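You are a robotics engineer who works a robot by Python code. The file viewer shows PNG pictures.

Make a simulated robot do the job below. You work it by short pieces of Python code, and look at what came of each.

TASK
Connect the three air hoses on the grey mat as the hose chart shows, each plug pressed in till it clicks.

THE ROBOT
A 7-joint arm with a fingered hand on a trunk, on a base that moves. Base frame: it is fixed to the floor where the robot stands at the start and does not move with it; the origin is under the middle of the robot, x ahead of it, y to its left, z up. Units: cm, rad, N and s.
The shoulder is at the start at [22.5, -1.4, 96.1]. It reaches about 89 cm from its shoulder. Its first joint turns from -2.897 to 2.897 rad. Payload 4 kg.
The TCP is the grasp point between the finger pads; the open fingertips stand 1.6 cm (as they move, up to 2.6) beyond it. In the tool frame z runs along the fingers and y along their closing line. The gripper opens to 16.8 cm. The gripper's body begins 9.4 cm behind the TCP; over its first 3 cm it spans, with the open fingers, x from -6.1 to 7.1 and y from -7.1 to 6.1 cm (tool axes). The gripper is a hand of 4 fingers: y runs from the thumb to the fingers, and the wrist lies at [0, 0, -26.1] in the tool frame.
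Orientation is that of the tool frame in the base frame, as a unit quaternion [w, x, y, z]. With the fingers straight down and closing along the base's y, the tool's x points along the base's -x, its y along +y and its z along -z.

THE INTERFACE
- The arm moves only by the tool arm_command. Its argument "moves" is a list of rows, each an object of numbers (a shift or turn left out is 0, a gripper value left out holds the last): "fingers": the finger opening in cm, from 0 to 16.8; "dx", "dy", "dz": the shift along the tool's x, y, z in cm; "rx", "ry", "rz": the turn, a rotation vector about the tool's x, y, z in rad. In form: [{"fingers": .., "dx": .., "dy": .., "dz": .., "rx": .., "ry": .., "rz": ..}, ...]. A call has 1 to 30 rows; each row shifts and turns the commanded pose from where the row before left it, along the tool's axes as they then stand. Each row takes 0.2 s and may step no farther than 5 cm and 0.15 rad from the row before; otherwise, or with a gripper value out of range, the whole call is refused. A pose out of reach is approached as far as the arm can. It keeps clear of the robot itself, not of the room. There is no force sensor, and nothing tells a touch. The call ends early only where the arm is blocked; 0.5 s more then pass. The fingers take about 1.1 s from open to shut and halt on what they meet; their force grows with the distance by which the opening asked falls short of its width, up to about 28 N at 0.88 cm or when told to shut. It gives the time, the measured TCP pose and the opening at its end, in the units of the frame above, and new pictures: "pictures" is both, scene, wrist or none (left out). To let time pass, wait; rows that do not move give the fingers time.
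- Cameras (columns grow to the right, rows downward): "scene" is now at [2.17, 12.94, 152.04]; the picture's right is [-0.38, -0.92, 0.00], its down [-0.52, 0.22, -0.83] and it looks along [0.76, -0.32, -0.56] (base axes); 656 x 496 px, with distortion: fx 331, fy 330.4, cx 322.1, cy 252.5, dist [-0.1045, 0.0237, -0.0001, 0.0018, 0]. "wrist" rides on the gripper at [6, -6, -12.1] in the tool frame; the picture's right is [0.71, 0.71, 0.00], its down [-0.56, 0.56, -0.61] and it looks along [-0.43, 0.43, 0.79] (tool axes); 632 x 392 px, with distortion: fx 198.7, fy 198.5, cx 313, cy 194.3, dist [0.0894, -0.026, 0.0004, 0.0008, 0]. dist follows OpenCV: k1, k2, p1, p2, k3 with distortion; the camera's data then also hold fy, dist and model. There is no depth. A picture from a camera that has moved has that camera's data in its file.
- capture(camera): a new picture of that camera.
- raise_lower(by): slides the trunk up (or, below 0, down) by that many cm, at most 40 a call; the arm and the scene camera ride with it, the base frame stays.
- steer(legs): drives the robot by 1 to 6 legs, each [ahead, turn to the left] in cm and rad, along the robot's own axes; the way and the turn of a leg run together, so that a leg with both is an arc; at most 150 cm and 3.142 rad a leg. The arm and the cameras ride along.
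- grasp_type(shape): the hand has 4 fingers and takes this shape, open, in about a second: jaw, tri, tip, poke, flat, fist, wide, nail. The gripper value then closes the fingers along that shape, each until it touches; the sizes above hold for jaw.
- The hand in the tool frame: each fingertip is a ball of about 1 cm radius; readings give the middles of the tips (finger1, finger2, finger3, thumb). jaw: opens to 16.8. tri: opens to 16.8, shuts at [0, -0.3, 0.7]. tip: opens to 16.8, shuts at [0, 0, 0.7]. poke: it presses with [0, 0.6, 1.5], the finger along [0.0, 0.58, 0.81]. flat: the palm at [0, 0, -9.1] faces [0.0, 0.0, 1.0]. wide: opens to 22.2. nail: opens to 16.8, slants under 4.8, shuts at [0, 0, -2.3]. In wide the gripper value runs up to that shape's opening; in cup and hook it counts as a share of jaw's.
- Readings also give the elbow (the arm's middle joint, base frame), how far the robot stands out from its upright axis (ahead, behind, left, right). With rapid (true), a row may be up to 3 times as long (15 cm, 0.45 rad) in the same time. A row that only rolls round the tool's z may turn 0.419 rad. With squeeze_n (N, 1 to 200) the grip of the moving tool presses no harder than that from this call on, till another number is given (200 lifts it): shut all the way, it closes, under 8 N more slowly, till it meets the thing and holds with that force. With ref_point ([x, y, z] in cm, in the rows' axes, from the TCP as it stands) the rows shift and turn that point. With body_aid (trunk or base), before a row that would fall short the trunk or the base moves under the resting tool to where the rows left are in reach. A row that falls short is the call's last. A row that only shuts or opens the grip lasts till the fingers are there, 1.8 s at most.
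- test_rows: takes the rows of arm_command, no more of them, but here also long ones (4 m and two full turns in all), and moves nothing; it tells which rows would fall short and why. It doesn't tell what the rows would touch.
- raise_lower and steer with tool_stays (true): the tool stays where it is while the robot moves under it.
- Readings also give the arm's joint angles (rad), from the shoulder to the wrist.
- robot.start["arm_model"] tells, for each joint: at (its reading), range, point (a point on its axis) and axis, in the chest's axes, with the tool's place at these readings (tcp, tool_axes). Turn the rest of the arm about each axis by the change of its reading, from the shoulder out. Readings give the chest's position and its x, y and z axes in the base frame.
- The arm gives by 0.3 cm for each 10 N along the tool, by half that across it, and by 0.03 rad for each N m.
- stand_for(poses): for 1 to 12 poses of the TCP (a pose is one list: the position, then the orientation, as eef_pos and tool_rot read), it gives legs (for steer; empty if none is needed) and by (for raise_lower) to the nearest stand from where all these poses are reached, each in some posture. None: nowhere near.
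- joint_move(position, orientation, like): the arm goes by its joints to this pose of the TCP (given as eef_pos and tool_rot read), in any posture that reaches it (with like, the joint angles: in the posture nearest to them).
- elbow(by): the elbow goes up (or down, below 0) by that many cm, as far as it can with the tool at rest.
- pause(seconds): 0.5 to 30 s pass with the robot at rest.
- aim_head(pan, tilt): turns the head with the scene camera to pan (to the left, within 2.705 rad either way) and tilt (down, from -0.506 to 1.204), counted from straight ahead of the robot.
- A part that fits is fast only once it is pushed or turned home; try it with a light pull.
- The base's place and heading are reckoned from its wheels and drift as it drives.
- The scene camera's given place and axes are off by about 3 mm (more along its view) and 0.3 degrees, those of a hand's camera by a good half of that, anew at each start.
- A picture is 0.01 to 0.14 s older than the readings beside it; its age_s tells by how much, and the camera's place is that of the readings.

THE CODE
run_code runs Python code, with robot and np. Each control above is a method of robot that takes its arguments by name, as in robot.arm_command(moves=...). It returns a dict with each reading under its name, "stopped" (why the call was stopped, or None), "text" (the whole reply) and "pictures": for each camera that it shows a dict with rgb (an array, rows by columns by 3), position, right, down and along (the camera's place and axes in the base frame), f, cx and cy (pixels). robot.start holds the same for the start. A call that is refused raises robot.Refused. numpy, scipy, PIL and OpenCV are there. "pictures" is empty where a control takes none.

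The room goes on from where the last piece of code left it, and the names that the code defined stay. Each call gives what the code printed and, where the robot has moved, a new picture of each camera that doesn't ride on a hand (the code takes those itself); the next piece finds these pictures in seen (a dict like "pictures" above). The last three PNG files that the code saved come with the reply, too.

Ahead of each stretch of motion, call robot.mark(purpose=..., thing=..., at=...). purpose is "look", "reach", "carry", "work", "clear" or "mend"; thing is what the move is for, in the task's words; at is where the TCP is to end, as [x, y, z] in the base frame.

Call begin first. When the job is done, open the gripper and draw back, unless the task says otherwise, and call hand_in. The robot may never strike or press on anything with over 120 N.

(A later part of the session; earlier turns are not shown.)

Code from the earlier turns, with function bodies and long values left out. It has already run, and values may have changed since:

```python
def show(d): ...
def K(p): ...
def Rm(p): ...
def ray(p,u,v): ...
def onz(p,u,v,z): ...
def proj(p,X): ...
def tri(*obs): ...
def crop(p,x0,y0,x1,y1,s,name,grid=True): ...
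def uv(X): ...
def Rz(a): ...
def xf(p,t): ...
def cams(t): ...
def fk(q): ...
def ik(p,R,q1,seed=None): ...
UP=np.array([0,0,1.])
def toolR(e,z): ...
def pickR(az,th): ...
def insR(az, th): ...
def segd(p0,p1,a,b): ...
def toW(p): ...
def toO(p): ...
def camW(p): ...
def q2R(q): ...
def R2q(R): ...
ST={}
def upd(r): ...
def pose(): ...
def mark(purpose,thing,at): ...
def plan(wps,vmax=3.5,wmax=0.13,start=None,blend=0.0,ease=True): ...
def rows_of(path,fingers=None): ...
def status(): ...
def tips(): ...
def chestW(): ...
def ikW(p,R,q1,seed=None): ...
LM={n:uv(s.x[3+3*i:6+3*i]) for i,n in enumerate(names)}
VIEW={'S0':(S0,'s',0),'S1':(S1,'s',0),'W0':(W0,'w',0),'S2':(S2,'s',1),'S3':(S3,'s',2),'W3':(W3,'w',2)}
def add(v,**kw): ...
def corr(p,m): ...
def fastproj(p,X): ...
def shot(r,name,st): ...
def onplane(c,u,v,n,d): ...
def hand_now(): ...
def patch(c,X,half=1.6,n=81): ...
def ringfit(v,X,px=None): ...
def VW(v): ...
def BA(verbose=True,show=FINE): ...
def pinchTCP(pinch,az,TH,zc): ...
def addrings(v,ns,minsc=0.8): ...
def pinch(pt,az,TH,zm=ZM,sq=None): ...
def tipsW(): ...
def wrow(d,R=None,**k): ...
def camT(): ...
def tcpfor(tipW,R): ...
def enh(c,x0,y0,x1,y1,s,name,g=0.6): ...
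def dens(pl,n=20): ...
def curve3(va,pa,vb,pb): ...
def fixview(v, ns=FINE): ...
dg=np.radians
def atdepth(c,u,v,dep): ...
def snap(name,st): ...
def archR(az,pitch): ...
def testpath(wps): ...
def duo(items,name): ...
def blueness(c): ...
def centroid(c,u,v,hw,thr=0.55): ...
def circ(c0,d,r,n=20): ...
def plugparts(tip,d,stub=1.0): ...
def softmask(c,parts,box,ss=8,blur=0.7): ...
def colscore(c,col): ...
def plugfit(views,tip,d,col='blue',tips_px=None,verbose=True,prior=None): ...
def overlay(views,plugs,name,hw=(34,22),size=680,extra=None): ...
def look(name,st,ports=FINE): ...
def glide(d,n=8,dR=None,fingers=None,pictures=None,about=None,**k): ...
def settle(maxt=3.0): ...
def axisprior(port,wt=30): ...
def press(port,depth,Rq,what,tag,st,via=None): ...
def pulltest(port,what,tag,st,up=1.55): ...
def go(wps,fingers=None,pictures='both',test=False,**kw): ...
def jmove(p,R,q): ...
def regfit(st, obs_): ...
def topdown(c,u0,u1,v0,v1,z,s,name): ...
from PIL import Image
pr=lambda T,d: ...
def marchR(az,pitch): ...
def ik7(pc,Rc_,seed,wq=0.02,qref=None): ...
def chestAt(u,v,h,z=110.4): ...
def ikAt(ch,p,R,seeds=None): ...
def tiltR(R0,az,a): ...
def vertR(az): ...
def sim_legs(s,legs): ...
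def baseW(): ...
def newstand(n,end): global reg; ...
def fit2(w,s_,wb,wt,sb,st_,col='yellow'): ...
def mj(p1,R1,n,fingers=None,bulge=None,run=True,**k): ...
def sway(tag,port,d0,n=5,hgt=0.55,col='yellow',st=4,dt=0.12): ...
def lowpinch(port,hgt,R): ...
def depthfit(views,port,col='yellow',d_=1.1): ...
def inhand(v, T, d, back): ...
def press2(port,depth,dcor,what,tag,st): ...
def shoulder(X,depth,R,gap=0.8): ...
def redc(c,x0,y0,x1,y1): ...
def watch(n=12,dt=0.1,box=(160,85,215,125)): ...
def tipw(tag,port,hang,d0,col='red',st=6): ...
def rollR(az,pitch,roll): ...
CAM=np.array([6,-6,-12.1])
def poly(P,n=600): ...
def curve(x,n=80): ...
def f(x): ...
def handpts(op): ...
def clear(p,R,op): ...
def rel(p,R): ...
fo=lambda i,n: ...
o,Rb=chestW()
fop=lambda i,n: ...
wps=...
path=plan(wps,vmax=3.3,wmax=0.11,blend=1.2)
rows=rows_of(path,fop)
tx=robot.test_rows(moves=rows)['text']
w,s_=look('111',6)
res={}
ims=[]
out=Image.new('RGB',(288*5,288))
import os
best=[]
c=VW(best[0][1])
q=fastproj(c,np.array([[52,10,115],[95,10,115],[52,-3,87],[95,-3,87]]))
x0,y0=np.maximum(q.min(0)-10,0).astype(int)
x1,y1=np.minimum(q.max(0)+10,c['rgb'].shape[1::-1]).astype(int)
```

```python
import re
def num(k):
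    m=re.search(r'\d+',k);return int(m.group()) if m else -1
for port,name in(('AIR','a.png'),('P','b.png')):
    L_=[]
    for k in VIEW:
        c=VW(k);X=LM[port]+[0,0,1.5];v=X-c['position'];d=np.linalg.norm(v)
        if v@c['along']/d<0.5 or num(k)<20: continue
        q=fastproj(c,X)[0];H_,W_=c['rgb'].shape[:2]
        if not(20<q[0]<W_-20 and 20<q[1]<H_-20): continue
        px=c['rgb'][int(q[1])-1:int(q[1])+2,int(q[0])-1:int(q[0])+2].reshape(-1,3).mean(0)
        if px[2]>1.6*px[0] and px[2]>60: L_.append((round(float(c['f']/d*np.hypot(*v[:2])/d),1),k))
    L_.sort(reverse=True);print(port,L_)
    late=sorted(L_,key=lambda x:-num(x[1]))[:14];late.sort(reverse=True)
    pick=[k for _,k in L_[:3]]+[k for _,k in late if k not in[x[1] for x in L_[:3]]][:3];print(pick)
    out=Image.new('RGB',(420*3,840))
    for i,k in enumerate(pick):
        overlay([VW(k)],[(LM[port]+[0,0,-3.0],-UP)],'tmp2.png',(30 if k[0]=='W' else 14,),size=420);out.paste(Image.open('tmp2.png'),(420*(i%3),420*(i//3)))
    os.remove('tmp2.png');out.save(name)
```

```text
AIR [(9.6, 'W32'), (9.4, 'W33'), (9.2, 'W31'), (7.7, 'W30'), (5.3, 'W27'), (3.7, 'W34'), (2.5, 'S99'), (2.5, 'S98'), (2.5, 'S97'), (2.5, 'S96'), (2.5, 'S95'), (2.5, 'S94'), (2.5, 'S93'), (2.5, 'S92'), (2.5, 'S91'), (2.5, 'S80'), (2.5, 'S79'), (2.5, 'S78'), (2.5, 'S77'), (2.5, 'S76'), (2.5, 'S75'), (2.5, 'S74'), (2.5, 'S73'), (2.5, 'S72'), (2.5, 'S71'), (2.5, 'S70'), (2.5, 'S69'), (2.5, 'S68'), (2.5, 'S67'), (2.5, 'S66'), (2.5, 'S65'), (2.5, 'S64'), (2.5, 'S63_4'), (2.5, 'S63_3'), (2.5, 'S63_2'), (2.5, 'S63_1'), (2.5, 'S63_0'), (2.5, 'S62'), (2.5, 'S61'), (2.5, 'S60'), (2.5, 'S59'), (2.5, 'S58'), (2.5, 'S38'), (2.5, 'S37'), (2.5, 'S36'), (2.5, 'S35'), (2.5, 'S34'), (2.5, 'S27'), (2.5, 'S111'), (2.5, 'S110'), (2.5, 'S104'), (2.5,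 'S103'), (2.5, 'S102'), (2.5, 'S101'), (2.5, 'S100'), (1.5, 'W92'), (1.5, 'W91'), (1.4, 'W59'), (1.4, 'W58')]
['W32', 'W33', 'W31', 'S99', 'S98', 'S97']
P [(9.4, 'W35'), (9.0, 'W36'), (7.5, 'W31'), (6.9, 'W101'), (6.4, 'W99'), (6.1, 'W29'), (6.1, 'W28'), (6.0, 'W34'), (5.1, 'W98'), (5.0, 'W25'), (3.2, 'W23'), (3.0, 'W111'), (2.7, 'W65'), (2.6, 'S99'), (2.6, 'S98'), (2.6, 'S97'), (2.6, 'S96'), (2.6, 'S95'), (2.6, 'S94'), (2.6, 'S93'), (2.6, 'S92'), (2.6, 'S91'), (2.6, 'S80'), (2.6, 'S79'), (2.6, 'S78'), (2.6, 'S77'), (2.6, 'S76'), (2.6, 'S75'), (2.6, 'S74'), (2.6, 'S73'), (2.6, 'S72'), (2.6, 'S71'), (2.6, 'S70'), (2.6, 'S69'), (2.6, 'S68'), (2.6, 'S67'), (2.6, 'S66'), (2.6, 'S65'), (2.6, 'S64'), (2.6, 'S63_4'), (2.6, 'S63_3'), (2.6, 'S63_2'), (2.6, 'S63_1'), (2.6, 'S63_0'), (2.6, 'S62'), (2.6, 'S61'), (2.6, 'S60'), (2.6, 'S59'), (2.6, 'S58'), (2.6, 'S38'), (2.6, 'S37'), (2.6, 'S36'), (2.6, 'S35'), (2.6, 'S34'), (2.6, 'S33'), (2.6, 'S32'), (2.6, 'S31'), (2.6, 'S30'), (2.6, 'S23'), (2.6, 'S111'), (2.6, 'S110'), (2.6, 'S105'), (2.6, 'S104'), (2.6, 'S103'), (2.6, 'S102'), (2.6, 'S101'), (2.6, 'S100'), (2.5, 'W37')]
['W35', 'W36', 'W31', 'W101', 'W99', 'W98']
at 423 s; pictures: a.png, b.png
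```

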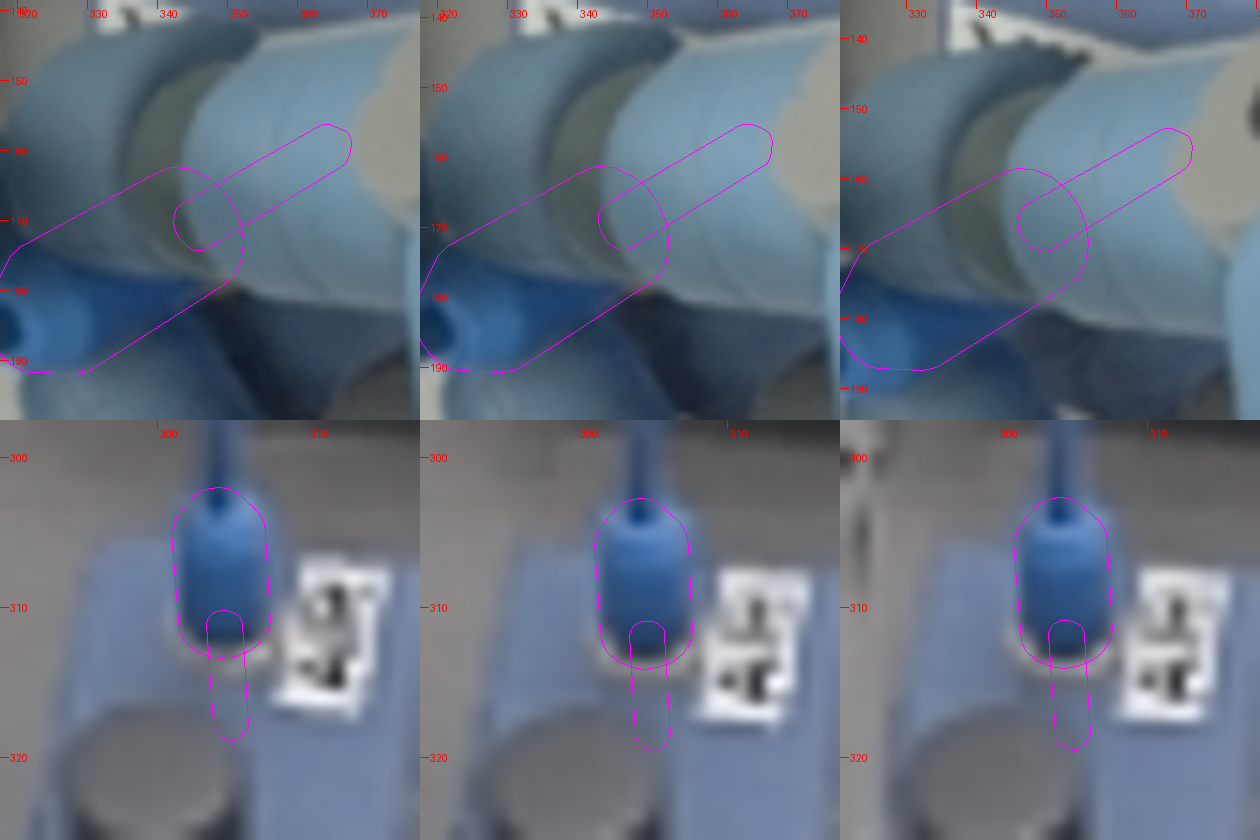

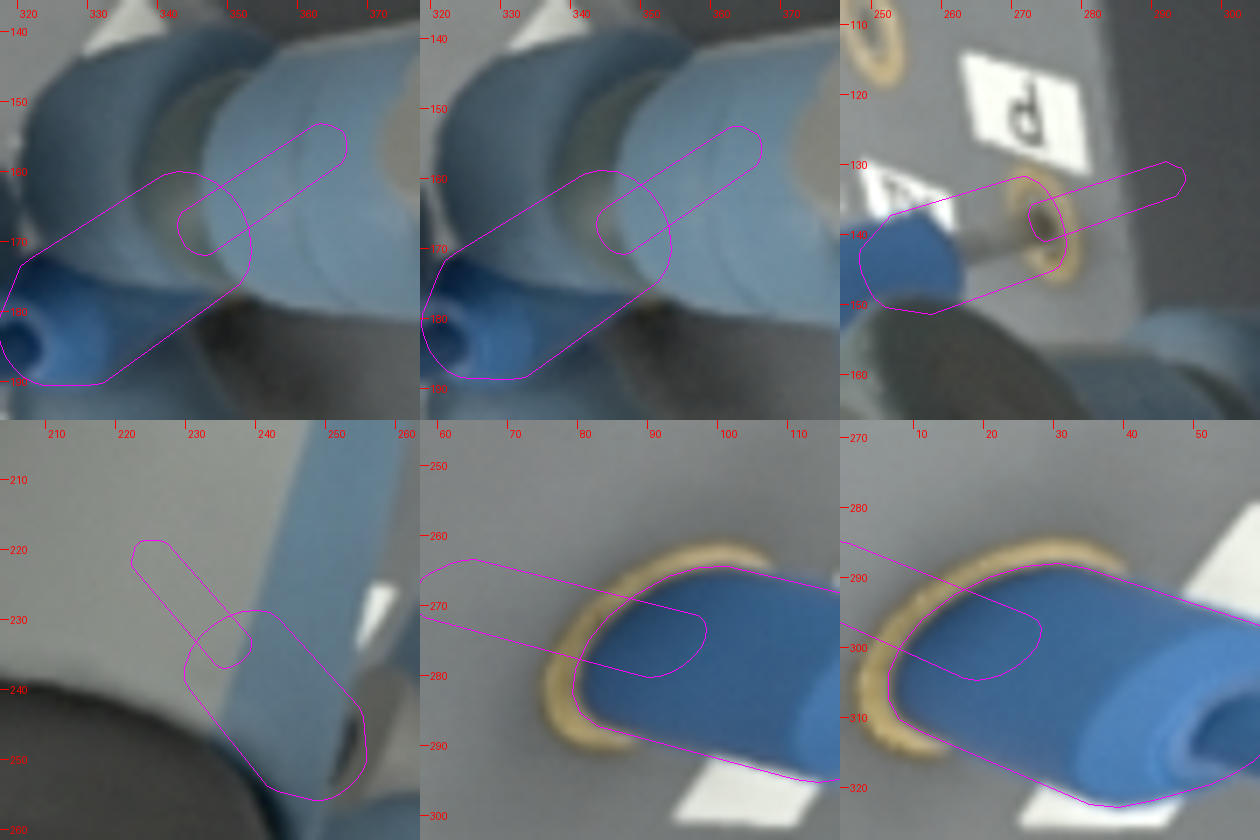

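```python
out=Image.new('RGB',(420*3,840))
for i,(k,h) in enumerate((('W32',42),('W33',42),('W34',21),('S34',10),('S38',10),('S111',10))):
    overlay([VW(k)],[(LM['AIR']+[0,0,-3.0],-UP)],'tmp2.png',(h,),size=420);out.paste(Image.open('tmp2.png'),(420*(i%3),420*(i//3)))
os.remove('tmp2.png');out.save('a.png')
print(LM['AIR'],LM['P'])
for k in('S34','S35','S38','S99','S104','S110','S111'):
    print(k,end=' ');a=plugfit([VW(k)],LM['AIR']+[0,0,-2.8],-UP,col='blue',verbose=False,prior=lambda T,d:np.r_[axisprior(LM['AIR'])(T,d),d[:2]*40])[0]-LM['AIR']
    b=plugfit([VW(k)],LM['P']+[0,0,-2.8],-UP,col='blue',verbose=False,prior=lambda T,d:np.r_[axisprior(LM['P'])(T,d),d[:2]*40])[0]-LM['P'];print(round(a[2],2),round(b[2],2))
```

```text
[47.38 21.85 91.36] [58.07 21.84 91.37]
S34 -2.45 -0.91
S35 -2.44 -3.78
S38 -2.46 -2.77
S99 -2.66 -2.88
S104 -2.66 -2.91
S110 -2.59 -2.88
S111 -2.55 -2.9
at 423 s; pictures: a.png
```

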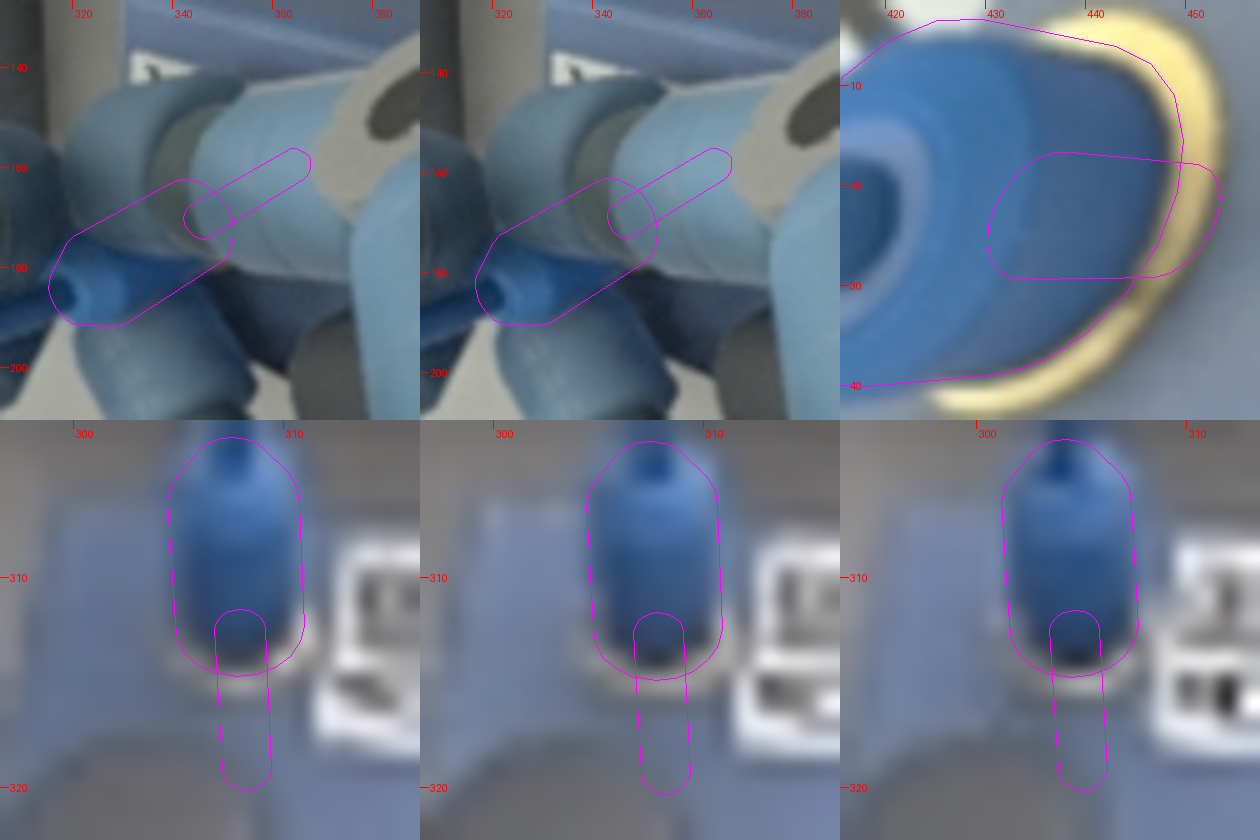

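Request:
hand_in()

```text
Handed in.
```

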